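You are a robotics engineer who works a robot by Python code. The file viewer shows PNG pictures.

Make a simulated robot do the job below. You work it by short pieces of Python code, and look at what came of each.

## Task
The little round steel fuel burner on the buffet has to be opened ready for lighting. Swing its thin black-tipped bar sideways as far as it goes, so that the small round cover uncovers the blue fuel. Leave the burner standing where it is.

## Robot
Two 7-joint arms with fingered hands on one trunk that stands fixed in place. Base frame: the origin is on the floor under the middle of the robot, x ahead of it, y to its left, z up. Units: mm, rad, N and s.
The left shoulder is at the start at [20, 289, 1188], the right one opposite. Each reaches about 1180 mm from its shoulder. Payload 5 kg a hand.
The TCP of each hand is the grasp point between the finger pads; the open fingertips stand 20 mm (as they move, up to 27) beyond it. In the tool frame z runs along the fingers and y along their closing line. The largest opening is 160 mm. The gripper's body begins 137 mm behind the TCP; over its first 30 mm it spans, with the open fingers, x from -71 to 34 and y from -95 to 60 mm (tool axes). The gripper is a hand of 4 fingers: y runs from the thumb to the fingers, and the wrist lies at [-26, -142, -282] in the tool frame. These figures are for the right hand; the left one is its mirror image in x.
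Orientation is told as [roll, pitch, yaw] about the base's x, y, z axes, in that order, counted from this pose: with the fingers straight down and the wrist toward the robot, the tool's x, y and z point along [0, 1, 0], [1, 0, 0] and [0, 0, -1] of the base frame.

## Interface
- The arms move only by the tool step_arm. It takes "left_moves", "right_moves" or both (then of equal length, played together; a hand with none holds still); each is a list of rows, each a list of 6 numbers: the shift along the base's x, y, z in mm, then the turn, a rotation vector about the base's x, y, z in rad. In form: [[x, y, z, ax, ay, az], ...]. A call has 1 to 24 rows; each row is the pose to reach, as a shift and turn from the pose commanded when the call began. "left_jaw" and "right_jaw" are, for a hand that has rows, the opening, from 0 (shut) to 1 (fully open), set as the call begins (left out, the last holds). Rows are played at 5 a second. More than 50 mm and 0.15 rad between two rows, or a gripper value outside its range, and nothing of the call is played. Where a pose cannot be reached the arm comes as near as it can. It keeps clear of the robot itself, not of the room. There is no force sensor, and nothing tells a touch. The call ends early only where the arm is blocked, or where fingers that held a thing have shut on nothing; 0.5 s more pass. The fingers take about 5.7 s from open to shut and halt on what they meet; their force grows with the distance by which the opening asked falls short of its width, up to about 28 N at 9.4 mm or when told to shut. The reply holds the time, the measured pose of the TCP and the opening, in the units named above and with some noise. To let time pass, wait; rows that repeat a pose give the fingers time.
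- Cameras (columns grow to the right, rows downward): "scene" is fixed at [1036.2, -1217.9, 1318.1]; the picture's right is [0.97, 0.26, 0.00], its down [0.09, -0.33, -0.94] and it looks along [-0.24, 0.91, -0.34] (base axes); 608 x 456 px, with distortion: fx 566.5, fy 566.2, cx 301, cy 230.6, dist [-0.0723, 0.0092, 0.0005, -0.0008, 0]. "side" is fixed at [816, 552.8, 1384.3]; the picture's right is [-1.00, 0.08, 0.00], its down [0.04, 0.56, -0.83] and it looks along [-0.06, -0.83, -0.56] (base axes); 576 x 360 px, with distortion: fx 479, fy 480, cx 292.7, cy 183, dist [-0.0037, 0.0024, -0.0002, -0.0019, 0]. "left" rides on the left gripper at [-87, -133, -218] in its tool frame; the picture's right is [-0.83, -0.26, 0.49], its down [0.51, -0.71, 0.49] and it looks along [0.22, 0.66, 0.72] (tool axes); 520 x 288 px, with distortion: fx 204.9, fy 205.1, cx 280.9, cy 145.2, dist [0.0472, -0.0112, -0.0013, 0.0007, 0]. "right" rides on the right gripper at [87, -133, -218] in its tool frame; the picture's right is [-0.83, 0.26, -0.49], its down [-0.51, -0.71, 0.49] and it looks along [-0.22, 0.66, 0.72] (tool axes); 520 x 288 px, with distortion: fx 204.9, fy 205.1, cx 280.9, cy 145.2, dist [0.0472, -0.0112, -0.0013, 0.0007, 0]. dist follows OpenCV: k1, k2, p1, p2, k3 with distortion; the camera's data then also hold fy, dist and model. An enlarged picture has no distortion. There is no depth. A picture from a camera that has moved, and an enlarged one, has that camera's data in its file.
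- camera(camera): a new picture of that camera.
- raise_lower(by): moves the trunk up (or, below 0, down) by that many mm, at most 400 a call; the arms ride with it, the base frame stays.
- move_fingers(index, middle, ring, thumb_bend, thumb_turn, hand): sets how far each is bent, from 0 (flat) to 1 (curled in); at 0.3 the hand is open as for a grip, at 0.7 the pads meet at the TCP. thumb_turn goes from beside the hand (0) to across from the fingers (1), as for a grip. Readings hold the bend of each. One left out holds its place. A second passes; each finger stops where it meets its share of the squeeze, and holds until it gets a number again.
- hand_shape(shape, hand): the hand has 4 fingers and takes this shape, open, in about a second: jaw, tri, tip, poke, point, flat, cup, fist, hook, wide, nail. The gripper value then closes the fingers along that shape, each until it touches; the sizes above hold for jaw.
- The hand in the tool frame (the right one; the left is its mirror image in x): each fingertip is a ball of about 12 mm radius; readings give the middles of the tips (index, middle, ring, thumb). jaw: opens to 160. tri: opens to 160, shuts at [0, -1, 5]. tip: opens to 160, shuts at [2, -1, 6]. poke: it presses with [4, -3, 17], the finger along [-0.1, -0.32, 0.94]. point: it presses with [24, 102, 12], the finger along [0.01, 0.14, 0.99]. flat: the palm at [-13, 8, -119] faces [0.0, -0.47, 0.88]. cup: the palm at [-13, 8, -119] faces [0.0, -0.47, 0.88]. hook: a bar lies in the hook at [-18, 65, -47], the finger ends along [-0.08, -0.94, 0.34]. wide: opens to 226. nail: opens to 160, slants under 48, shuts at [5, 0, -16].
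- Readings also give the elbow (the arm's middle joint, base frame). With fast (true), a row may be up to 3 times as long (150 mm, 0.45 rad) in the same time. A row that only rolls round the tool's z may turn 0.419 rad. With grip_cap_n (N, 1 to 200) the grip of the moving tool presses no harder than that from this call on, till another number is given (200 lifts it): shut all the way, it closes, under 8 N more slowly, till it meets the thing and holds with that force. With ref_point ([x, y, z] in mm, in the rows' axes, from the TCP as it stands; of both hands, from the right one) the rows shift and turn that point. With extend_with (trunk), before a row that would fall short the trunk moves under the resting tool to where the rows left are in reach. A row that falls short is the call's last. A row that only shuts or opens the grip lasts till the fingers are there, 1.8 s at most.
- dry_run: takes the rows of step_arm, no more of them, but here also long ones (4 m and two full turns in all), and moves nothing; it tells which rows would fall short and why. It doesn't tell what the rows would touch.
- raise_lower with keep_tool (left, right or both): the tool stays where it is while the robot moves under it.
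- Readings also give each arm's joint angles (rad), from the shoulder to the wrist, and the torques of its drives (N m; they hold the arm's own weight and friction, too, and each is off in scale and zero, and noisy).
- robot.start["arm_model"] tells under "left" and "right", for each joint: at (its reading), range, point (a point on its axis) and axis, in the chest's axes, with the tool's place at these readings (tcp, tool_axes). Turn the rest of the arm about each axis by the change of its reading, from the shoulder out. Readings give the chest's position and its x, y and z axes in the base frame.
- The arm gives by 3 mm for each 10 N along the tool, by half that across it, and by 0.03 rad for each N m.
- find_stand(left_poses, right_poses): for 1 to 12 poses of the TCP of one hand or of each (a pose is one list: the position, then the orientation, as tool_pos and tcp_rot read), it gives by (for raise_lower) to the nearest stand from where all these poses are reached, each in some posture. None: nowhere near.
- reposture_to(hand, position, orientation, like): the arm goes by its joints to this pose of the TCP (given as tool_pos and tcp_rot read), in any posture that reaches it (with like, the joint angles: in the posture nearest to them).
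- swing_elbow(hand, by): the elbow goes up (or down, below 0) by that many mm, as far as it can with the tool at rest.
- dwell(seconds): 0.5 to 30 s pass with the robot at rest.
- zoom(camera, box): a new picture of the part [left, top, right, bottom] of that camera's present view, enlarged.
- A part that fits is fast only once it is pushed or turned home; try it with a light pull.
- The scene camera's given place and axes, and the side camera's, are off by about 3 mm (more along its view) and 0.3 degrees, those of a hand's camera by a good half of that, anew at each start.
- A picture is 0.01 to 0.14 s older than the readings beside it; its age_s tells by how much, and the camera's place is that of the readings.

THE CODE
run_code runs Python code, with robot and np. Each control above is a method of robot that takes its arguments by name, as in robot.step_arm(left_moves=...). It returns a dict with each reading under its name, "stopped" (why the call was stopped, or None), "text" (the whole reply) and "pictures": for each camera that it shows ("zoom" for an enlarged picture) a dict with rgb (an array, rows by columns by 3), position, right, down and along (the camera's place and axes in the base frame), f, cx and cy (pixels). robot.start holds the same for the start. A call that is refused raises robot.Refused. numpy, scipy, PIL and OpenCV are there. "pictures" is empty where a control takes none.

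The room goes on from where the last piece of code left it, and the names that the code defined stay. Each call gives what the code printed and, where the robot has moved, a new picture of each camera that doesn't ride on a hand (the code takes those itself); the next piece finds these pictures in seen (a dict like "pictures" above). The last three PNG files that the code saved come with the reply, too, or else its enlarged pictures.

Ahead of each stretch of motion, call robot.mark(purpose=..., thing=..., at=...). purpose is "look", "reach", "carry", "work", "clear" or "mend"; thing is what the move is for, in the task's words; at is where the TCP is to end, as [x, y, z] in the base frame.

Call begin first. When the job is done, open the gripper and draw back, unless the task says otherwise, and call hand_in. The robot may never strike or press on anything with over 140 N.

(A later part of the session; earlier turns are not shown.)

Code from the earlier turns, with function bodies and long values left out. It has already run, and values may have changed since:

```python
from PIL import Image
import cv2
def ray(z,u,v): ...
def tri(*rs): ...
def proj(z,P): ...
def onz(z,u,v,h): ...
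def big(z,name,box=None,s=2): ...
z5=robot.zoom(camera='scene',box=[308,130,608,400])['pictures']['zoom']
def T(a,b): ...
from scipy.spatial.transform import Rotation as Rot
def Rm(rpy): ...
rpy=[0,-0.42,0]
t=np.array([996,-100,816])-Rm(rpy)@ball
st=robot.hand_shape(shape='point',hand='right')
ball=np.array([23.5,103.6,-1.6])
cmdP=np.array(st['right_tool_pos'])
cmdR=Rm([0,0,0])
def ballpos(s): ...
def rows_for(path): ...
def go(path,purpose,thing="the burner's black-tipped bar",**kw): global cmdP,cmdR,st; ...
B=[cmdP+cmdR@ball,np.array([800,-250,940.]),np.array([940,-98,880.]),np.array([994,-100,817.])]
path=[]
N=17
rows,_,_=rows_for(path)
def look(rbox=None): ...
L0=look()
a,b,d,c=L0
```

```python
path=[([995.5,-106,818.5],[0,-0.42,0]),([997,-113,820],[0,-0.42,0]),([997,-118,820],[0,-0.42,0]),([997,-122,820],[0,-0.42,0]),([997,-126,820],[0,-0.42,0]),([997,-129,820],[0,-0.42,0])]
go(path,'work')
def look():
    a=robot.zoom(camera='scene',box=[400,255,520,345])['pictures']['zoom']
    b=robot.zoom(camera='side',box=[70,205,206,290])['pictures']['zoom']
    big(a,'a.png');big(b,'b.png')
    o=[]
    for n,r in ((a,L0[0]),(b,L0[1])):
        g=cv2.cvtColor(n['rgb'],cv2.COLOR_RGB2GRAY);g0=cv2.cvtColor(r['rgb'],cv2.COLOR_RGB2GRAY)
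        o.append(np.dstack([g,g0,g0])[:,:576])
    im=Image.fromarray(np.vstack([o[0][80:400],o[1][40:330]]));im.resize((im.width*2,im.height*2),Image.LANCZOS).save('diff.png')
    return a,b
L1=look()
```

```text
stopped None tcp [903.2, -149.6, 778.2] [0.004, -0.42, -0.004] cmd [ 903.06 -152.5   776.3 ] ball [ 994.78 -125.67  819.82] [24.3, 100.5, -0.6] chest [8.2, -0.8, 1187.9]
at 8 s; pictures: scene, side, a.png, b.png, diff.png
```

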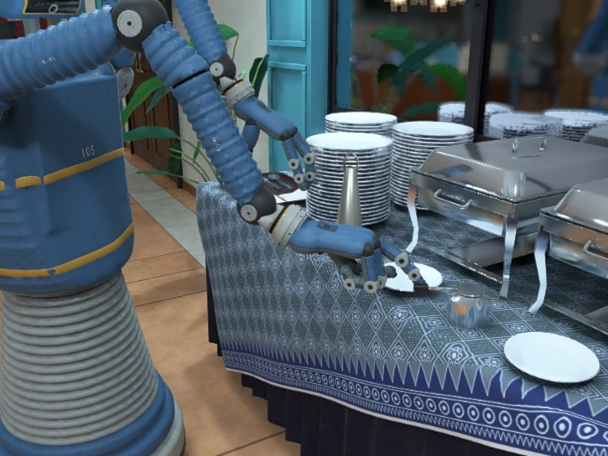

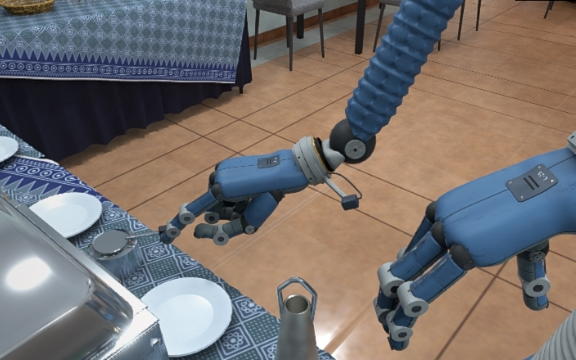

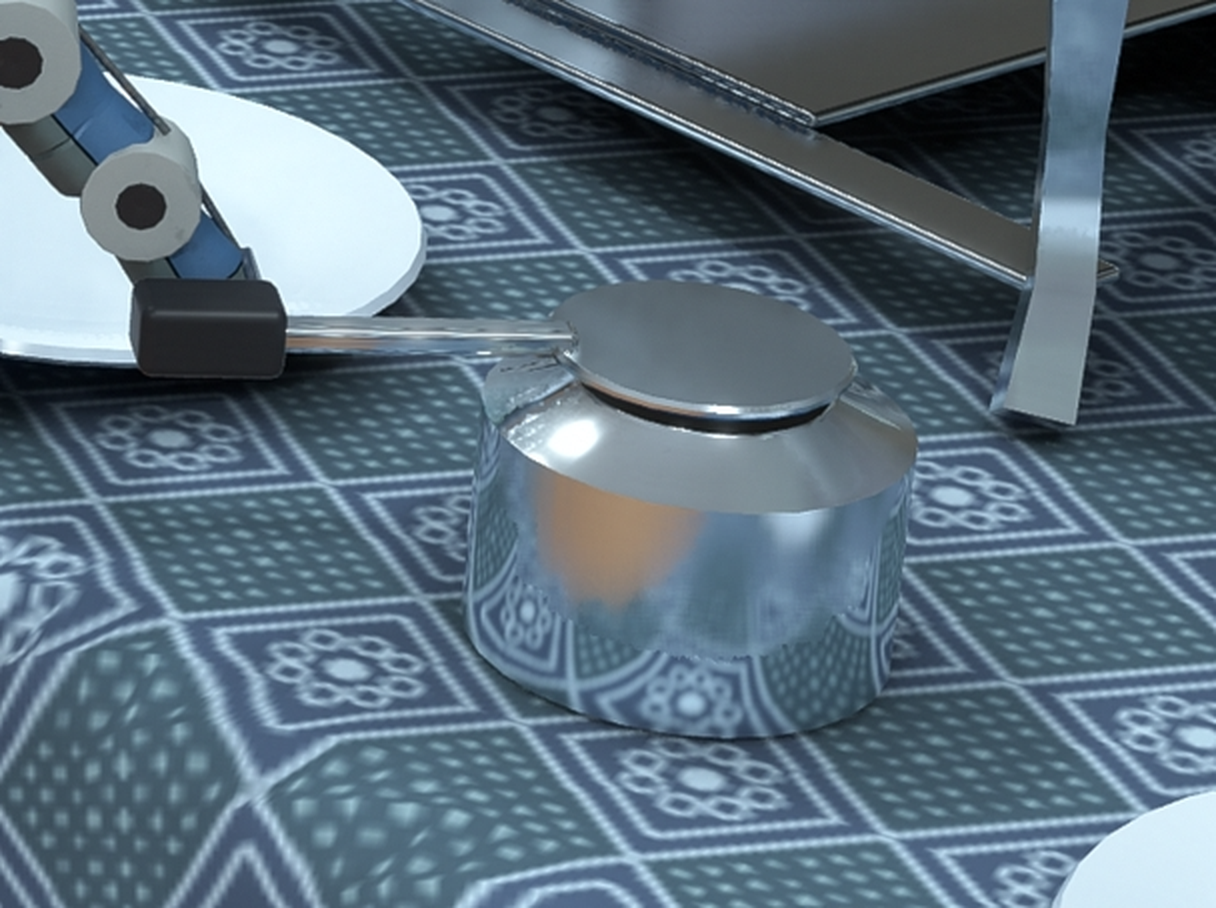

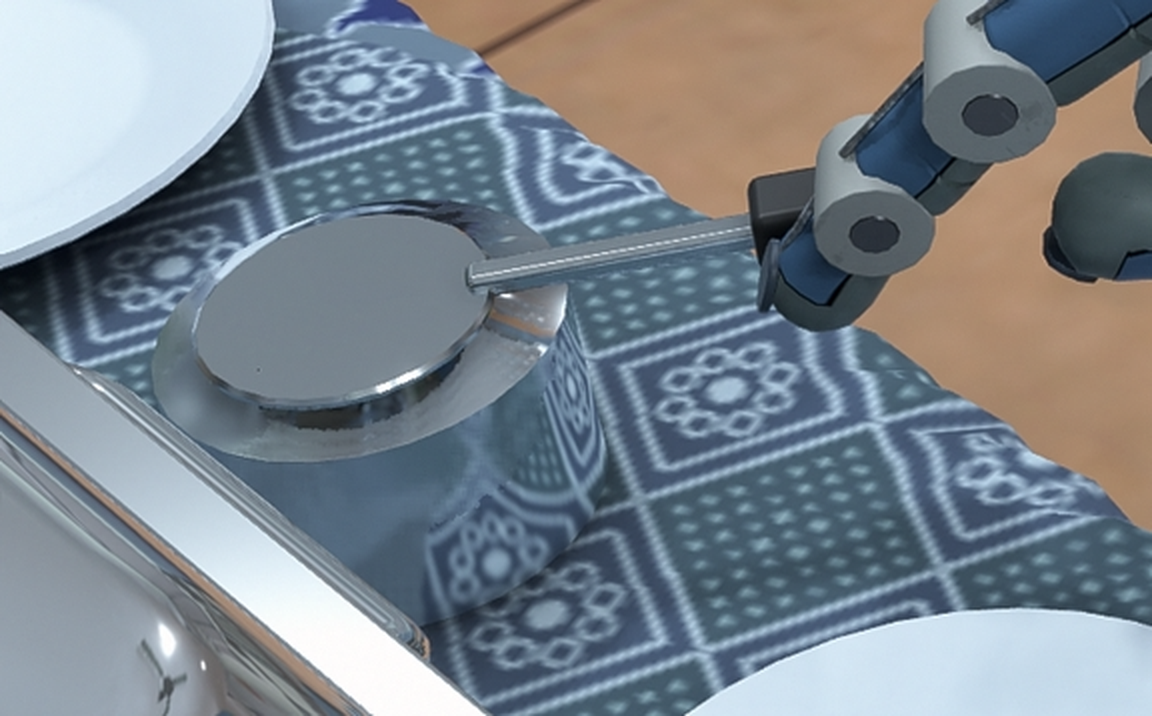

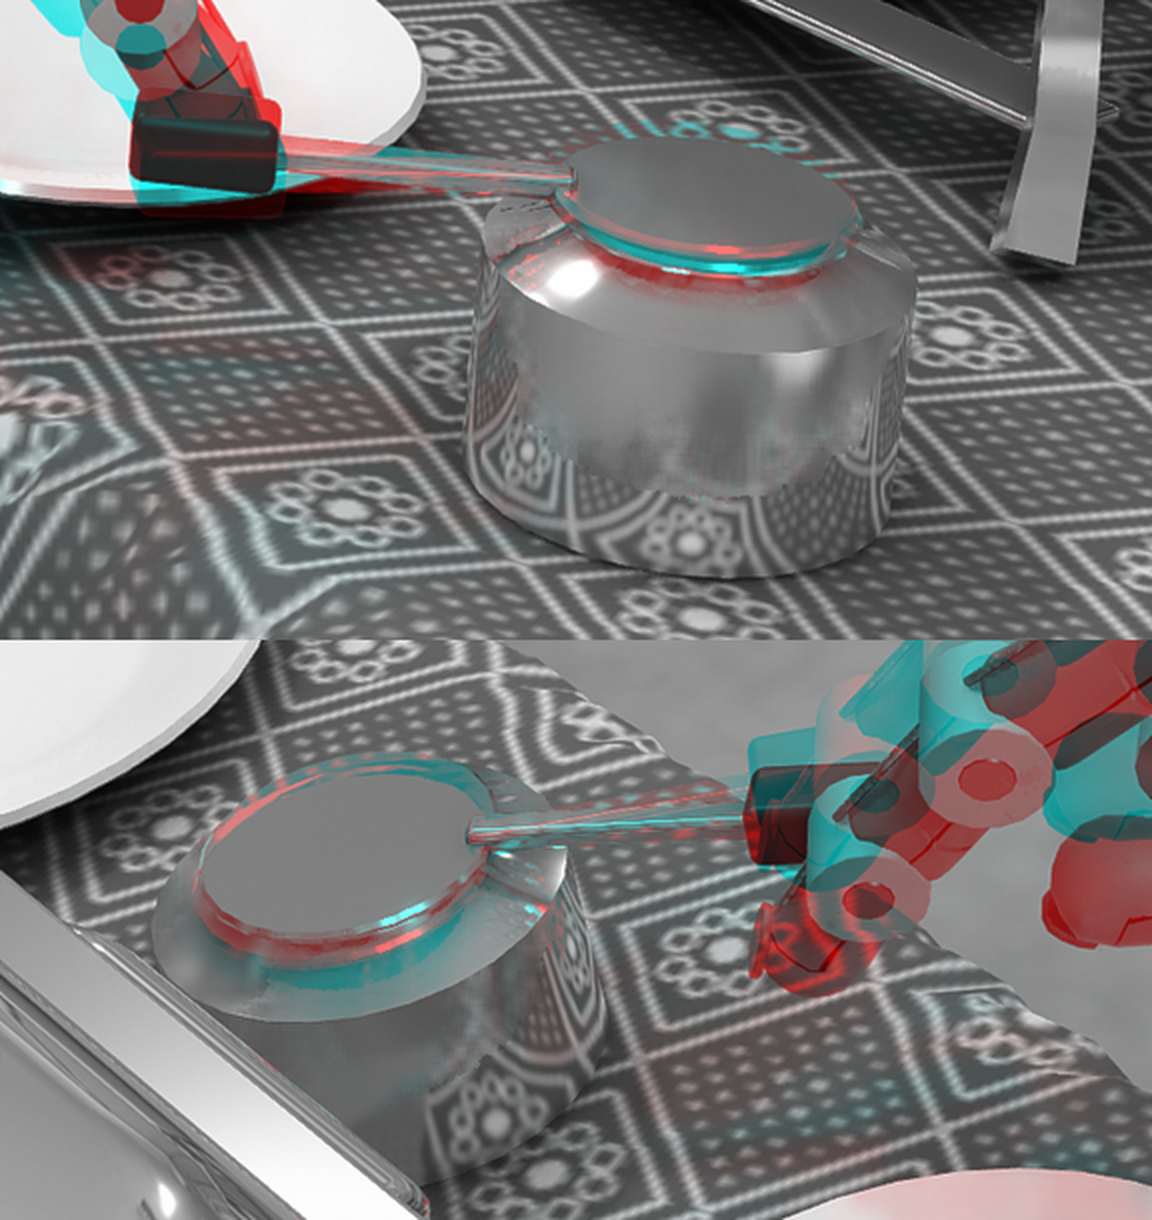

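```python
piv=np.array([1060,-134.3]);off=np.array([-0.6,-3.5])
def arc(th,r=62):
    t=np.radians(th);c,s=np.cos(t),np.sin(t)
    p=piv+np.array([[c,-s],[s,c]])@np.array([-r,21])+off
    return ([p[0],p[1],820.5],[0,-0.42,0])
print(arc(11),arc(15))
go([arc(15,60),arc(20,61)]+[arc(t) for t in (26,32,38,44,50,56,62,67,70)],'work')
L2=look()
```

```text
([np.float64(994.5321257233373), np.float64(-129.01598686094485), 820.5], [0, -0.42, 0]) ([np.float64(994.0773988229248), np.float64(-133.56233844428587), 820.5], [0, -0.42, 0])
stopped None tcp [923.0, -209.5, 776.4] [0.004, -0.417, -0.003] cmd [ 924.52 -212.38  776.8 ] ball [1014.68 -185.48  817.74] [24.3, 100.5, -0.6] chest [8.4, 0.1, 1187.1]
at 10 s; pictures: scene, side, a.png, b.png, diff.png
```

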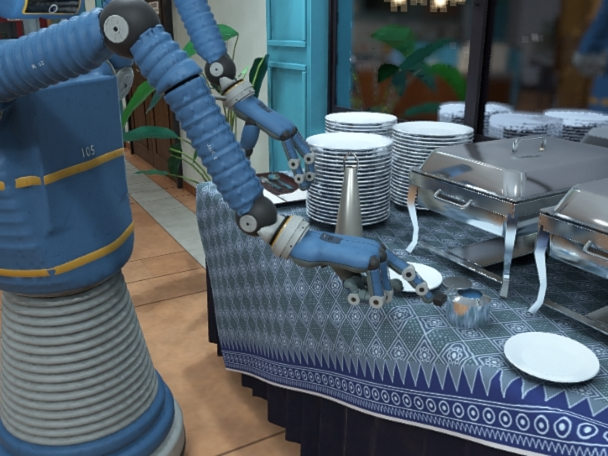

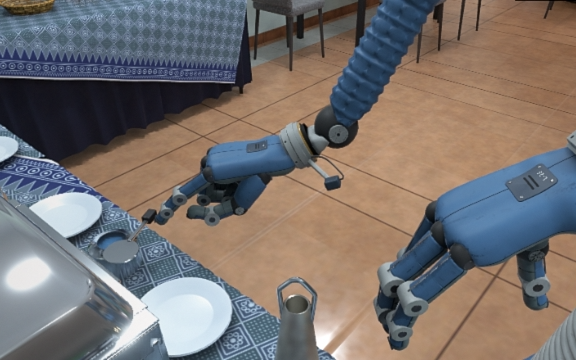

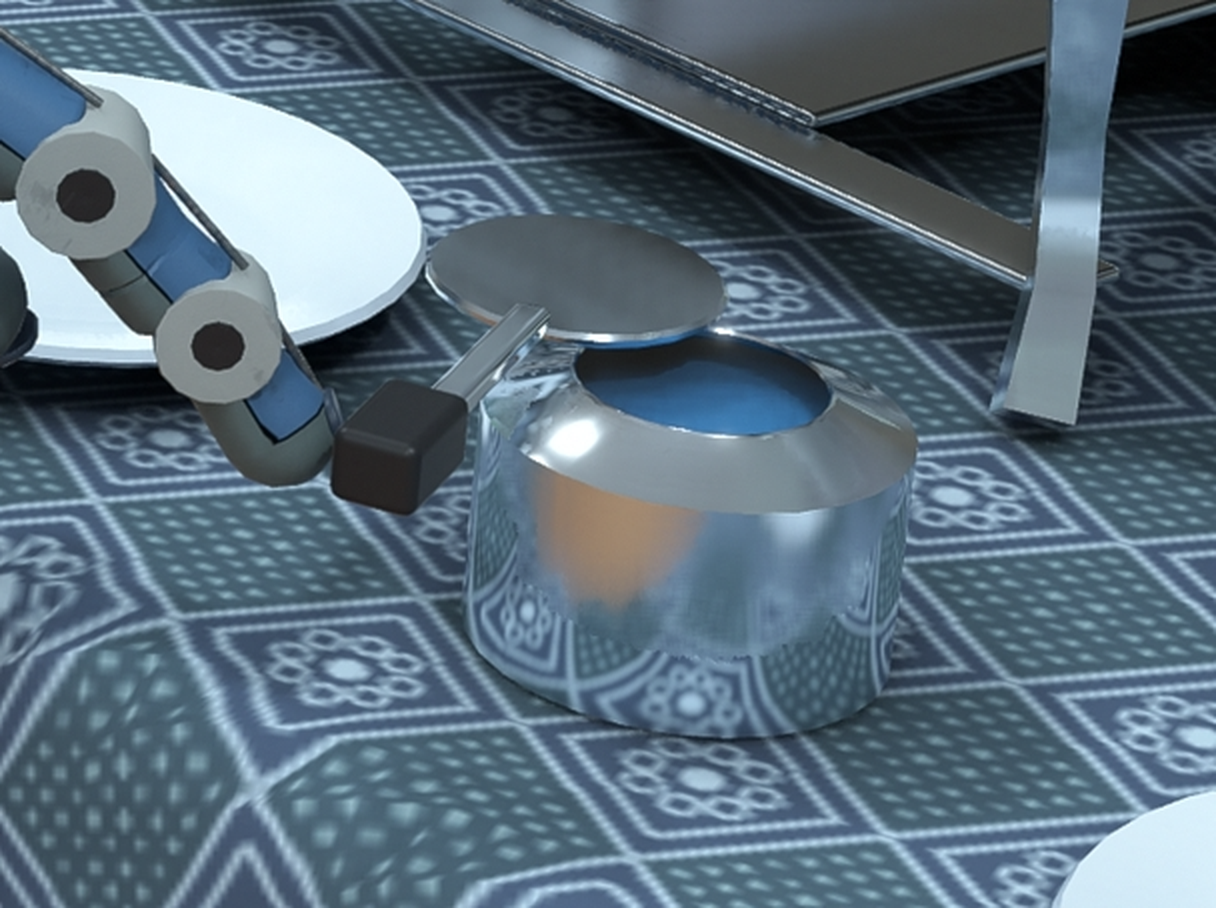

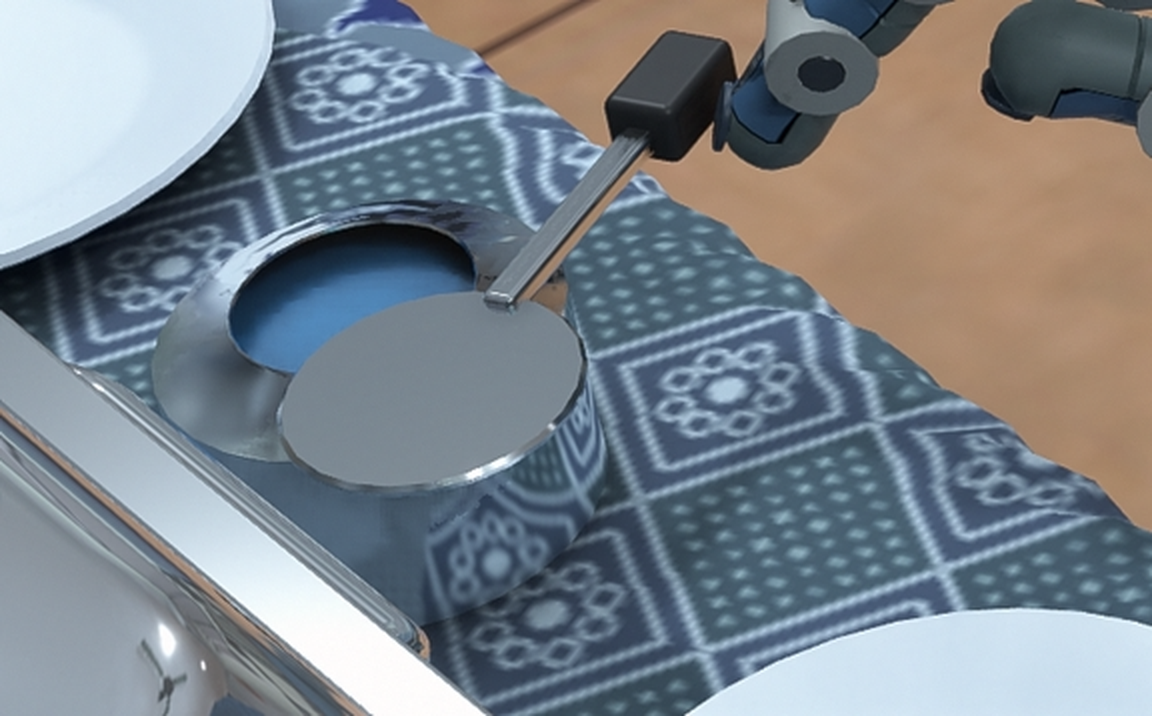

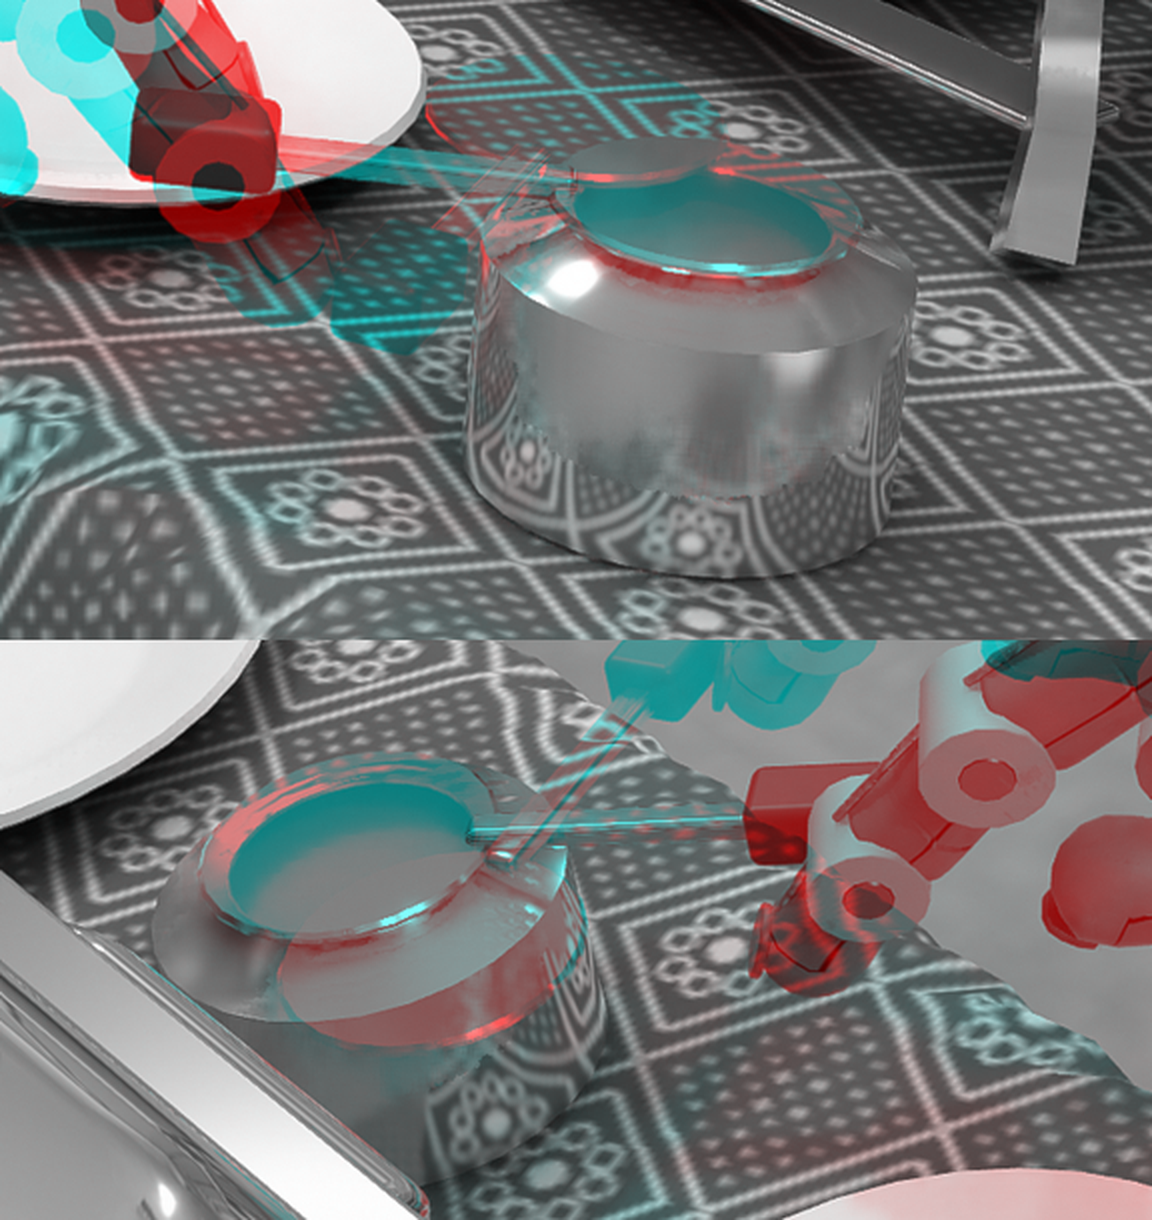

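```python
def T2(L,pa,pb): return tri(ray(L[0],pa[0]/2,pa[1]/2),ray(L[1],pb[0]/2,pb[1]/2))[0]
c0=T2(L0,(707,362),(348,281));t0=T2(L0,(205,300),(816,253))
c2=T2(L2,(576,274),(432,387));t2=T2(L2,(399,446),(671,96));b2=T2(L2,(272,425),(780,118))
def ang(c,t): d=(c-t);return np.degrees(np.arctan2(d[1],d[0]))
th=np.radians(ang(c2,t2)-ang(c0,t0));Rz=np.array([[np.cos(th),-np.sin(th)],[np.sin(th),np.cos(th)]])
print(c0,t0,c2,t2,b2,ang(c0,t0),ang(c2,t2))
print('pivot',np.linalg.solve(np.eye(2)-Rz,c2[:2]-Rz@c0[:2]),np.linalg.solve(np.eye(2)-Rz,t2[:2]-Rz@t0[:2]))
def shift(L):
    out=[]
    for i,(x0,y0,x1,y1) in ((0,(250,325,440,362)),(0,(425,205,462,300)),(0,(280,232,440,262))):
        g=cv2.cvtColor(L[i]['rgb'],cv2.COLOR_RGB2GRAY).astype(np.float32);g0=cv2.cvtColor(L0[i]['rgb'],cv2.COLOR_RGB2GRAY).astype(np.float32)
        out.append(round(float(np.abs(g-g0)[y0:y1,x0:x1].mean()),2))
    return out
print(shift(L1),shift(L2))
```

```text
[1098.53 -134.87  816.62] [ 998.48 -133.46  818.47] [1072.73  -98.54  816.99] [1039.44 -192.08  818.36] [1014.5  -184.58  816.26] -0.8046855367125172 70.40677981141279
pivot [1060.27 -134.71] [1059.89 -134.17]
[1.56, 1.08, 1.64] [2.69, 1.24, 1.74]
at 10 s; pictures: none, as the robot has not moved
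```

```python
def arc(th,r=62):
    t=np.radians(th);c,s=np.cos(t),np.sin(t)
    p=piv+np.array([[c,-s],[s,c]])@np.array([-r,21])+off
    return ([p[0],p[1],821.5],[0,-0.42,0])
go([arc(t) for t in (74,79,84,89,93,96)],'work')
L3=look();print(shift(L3))
```

```text
stopped None tcp [949.5, -225.1, 778.0] [0.005, -0.421, -0.004] cmd [ 951.05 -225.16  777.8 ] ball [1041.06 -203.27  819.63] [22.2, 100.5, -0.5] chest [8.5, 0.0, 1187.1]
[21.07, 14.01, 13.74]
at 12 s; pictures: scene, side, a.png, b.png, diff.png
```

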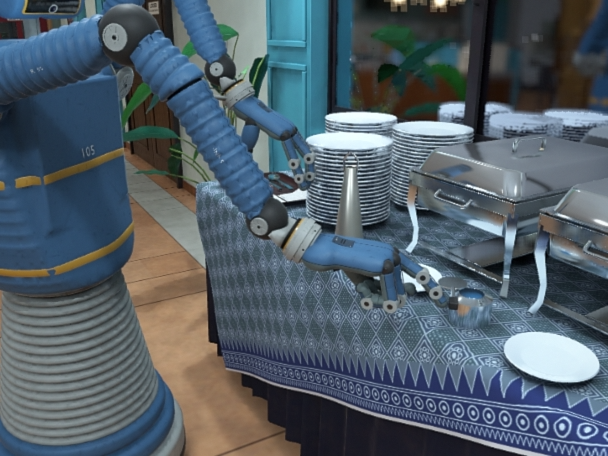

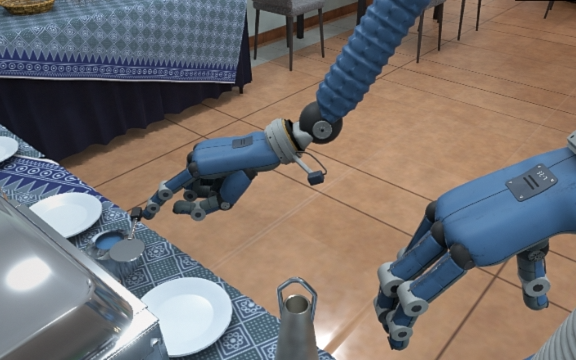

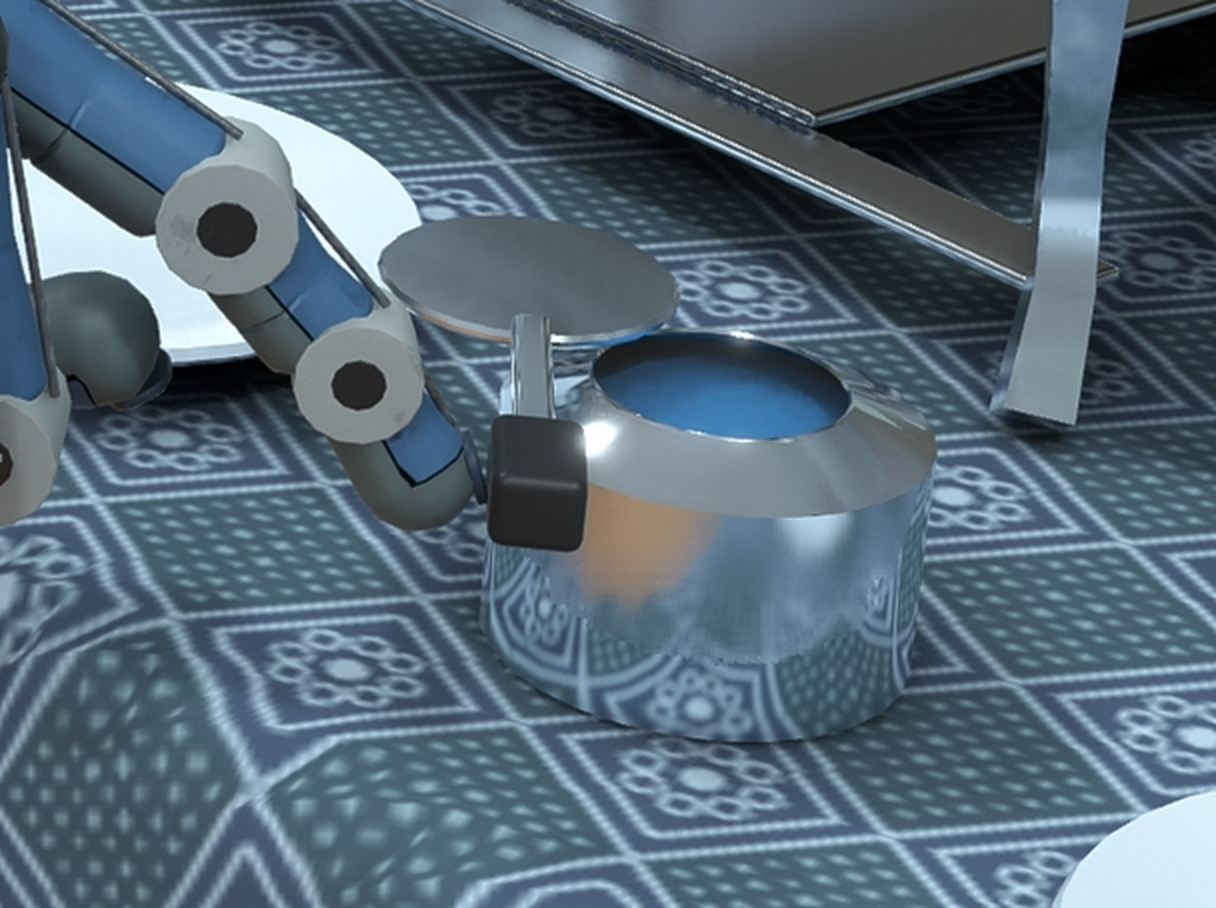

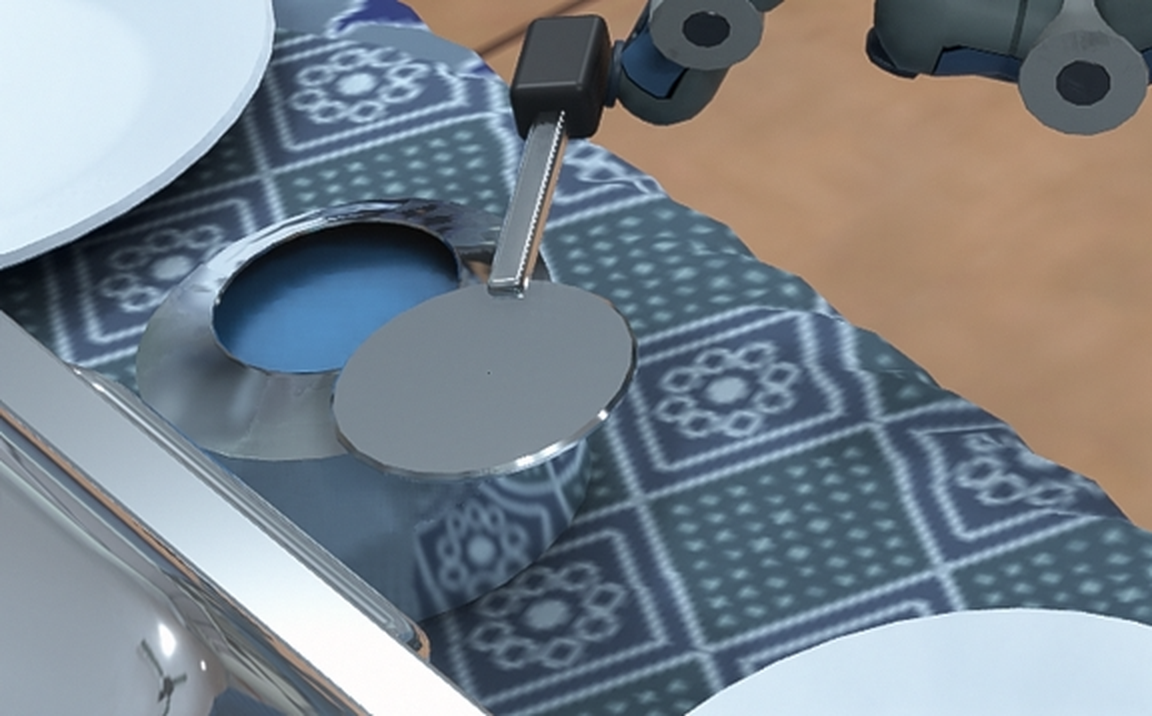

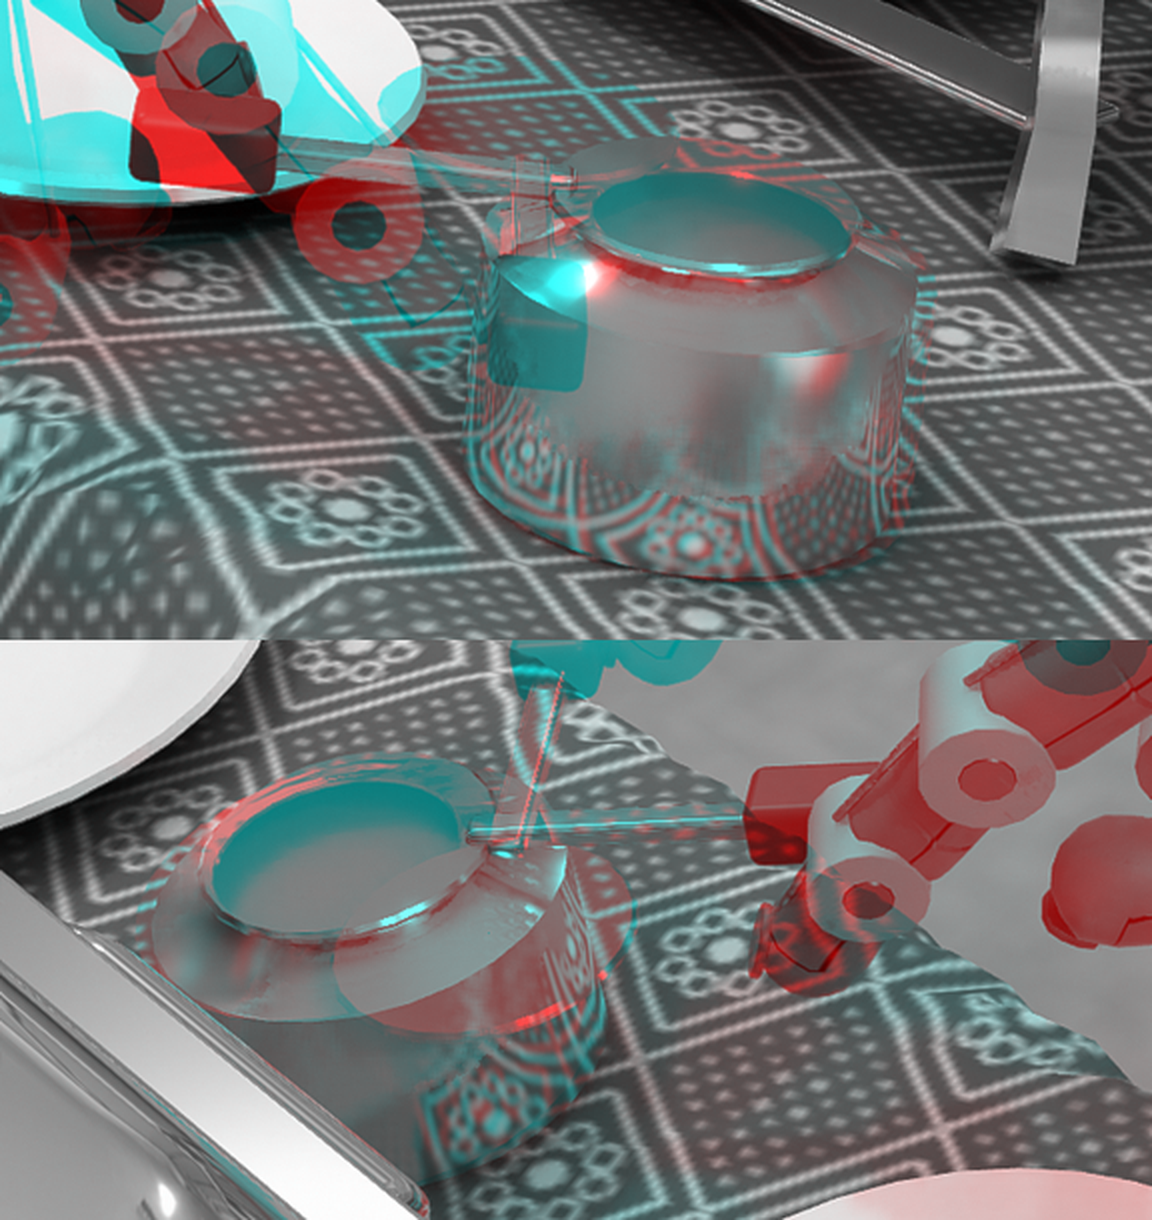

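```python
c3=T2(L3,(529,276),(484,374));t3=T2(L3,(538,483),(561,77))
o2=T2(L2,(704,384),(353,299));o3=T2(L3,(722,386),(337,297))
a3=ang(c3,t3);u=(c3-t3)[:2];u/=np.linalg.norm(u)
p3=c3[:2]-38.3*u;body=c0[:2]+(o3-o2)[:2]
by=np.degrees(np.arctan2(*(body-p3)[::-1]))
print(c3,t3,o2,o3,'bar',a3,'pivot',p3,'body',body,'body yaw',by,'rel',a3-by)
print('rel by distance',np.degrees(2*np.arcsin(np.linalg.norm(c3[:2]-body)/2/38.3)))
e=robot.zoom(camera='side',box=[84,222,156,267])['pictures']['zoom'];big(e,'e.png')
f=robot.zoom(camera='left',box=[315,0,385,45])['pictures']['zoom'];big(f,'f.png')
```

```text
[1063.03 -101.87  816.9 ] [1065.91 -201.56  818.24] [1098.46 -134.75  811.63] [1101.93 -135.39  811.9 ] bar 91.65647347308465 pivot [1064.13 -140.16] body [1102.01 -135.51] body yaw 6.99995042137475 rel 84.6565230517099
rel by distance 84.46277458896657
at 12 s; pictures: e.png, f.png
```

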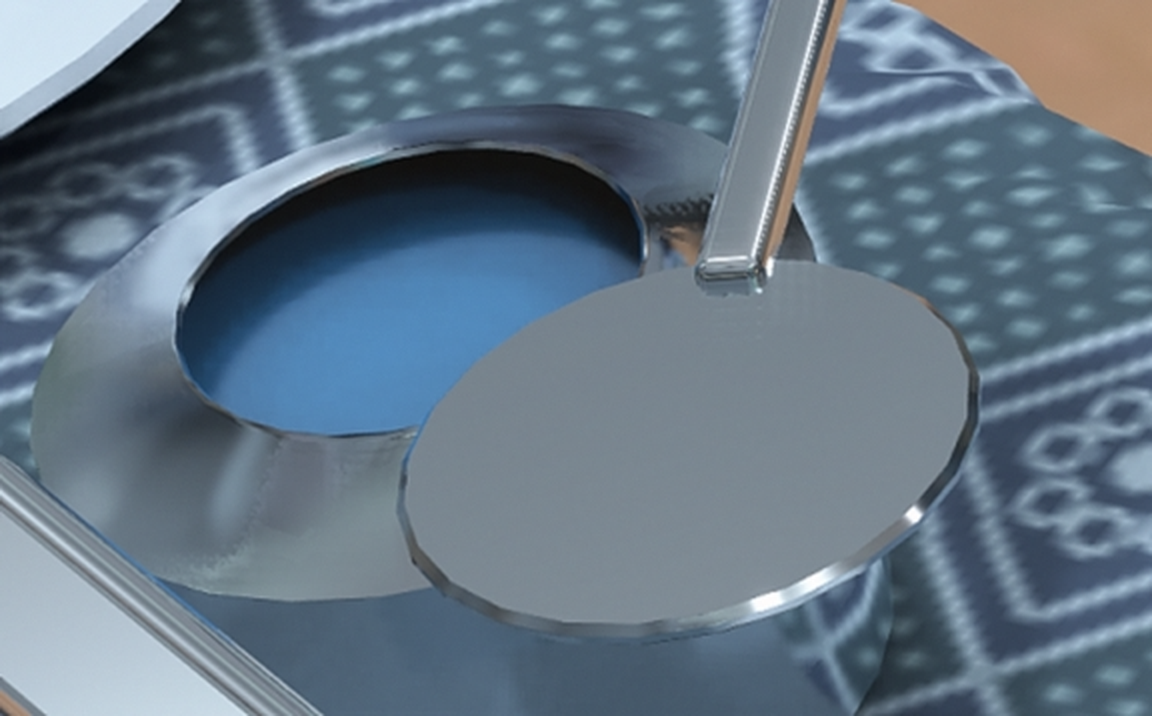

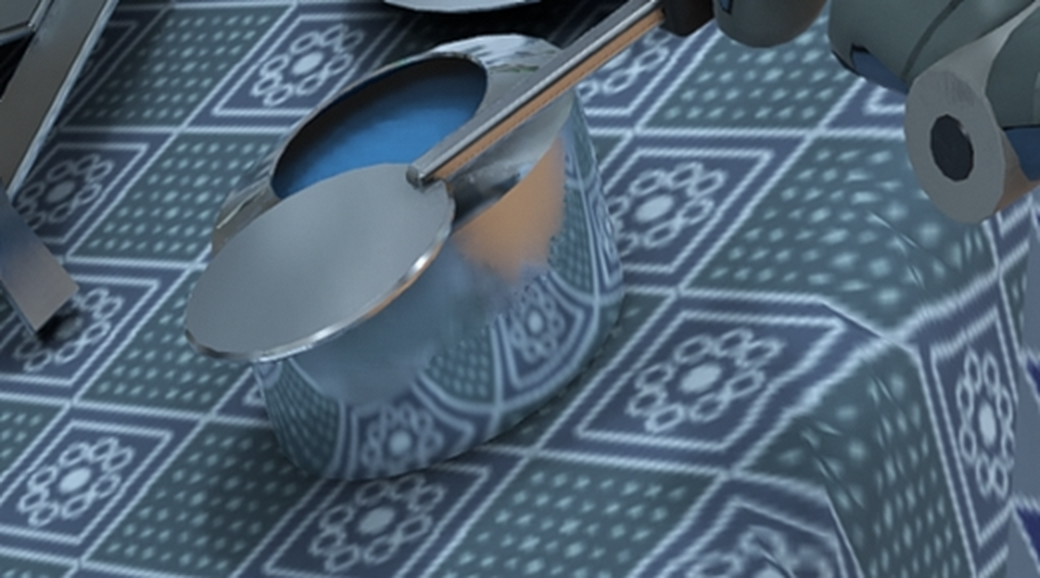

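```python
P0=cmdP+cmdR@ball
B=[P0,P0+[-60,0,5],np.array([920,-235,890.]),np.array([840,-275,945.])]
path=[];N=11
for i in range(1,N+1):
    u=i/N;s=u*u*(3-2*u)
    path.append(((1-s)**3*B[0]+3*(1-s)**2*s*B[1]+3*(1-s)*s*s*B[2]+s**3*B[3],[0,-0.42+0.2*s,0]))
go(path,'clear')
st=robot.hand_shape(shape='jaw',hand='right');print(st['right_opening'],st['stopped'])
L4=look()
w=robot.zoom(camera='scene',box=[308,130,608,400])['pictures']['zoom']
g=cv2.cvtColor(w['rgb'],cv2.COLOR_RGB2GRAY);g0=cv2.cvtColor(z5['rgb'],cv2.COLOR_RGB2GRAY)
Image.fromarray(np.dstack([g,g0,g0])).save('diff.png')
```

```text
stopped None tcp [739.3, -298.5, 920.0] [0.002, -0.22, -0.002] cmd [ 739.25 -298.5   920.83] ball [ 836.86 -274.1   942.16] [24.6, 100.0, -0.3] chest [8.0, -0.8, 1187.4]
150.8 None
at 17 s; pictures: scene, side, a.png, b.png, diff.png
```

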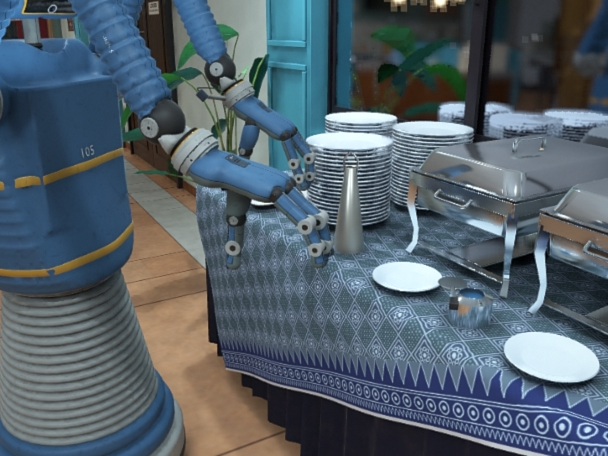

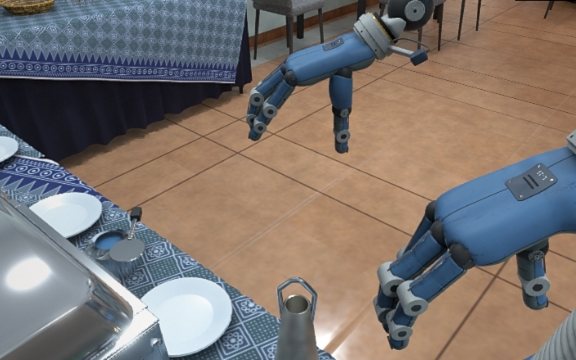

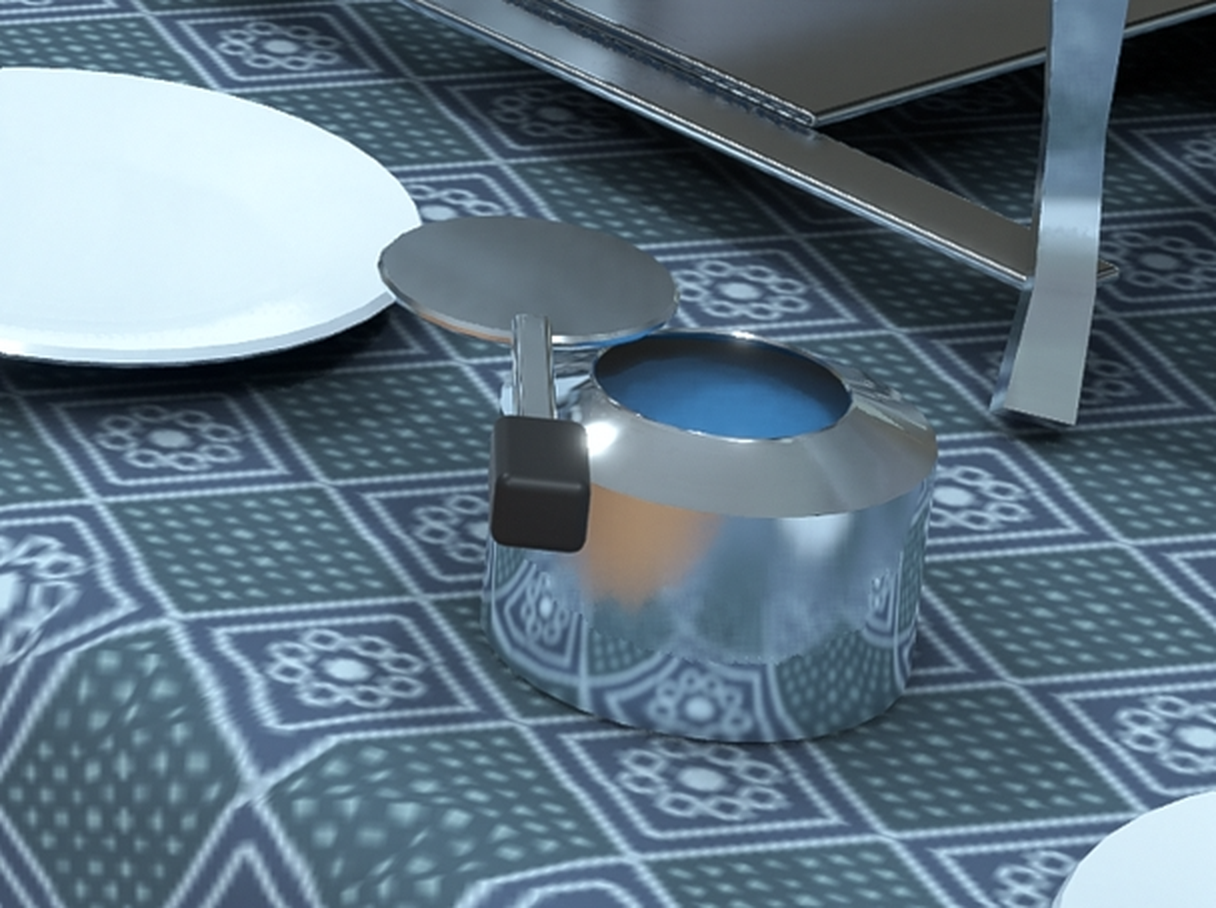

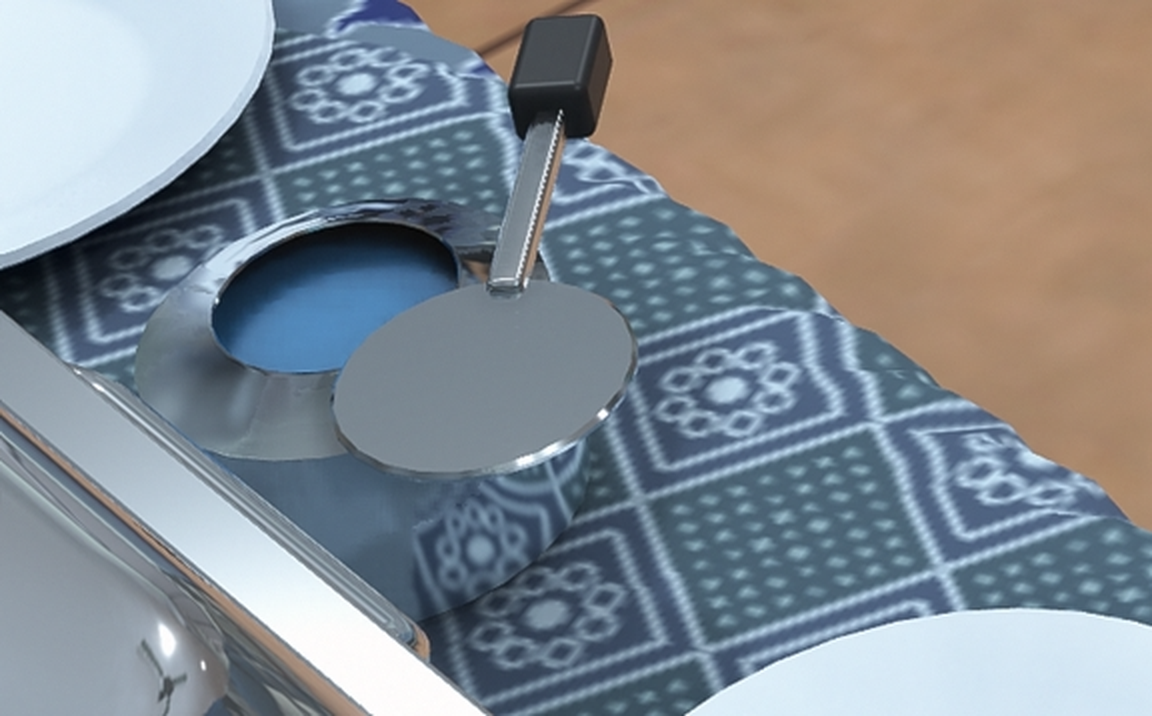

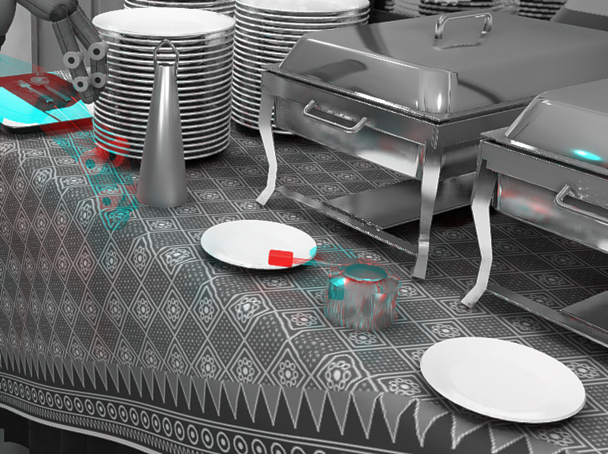

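Request:
hand_in()

```text
Handed in.
```

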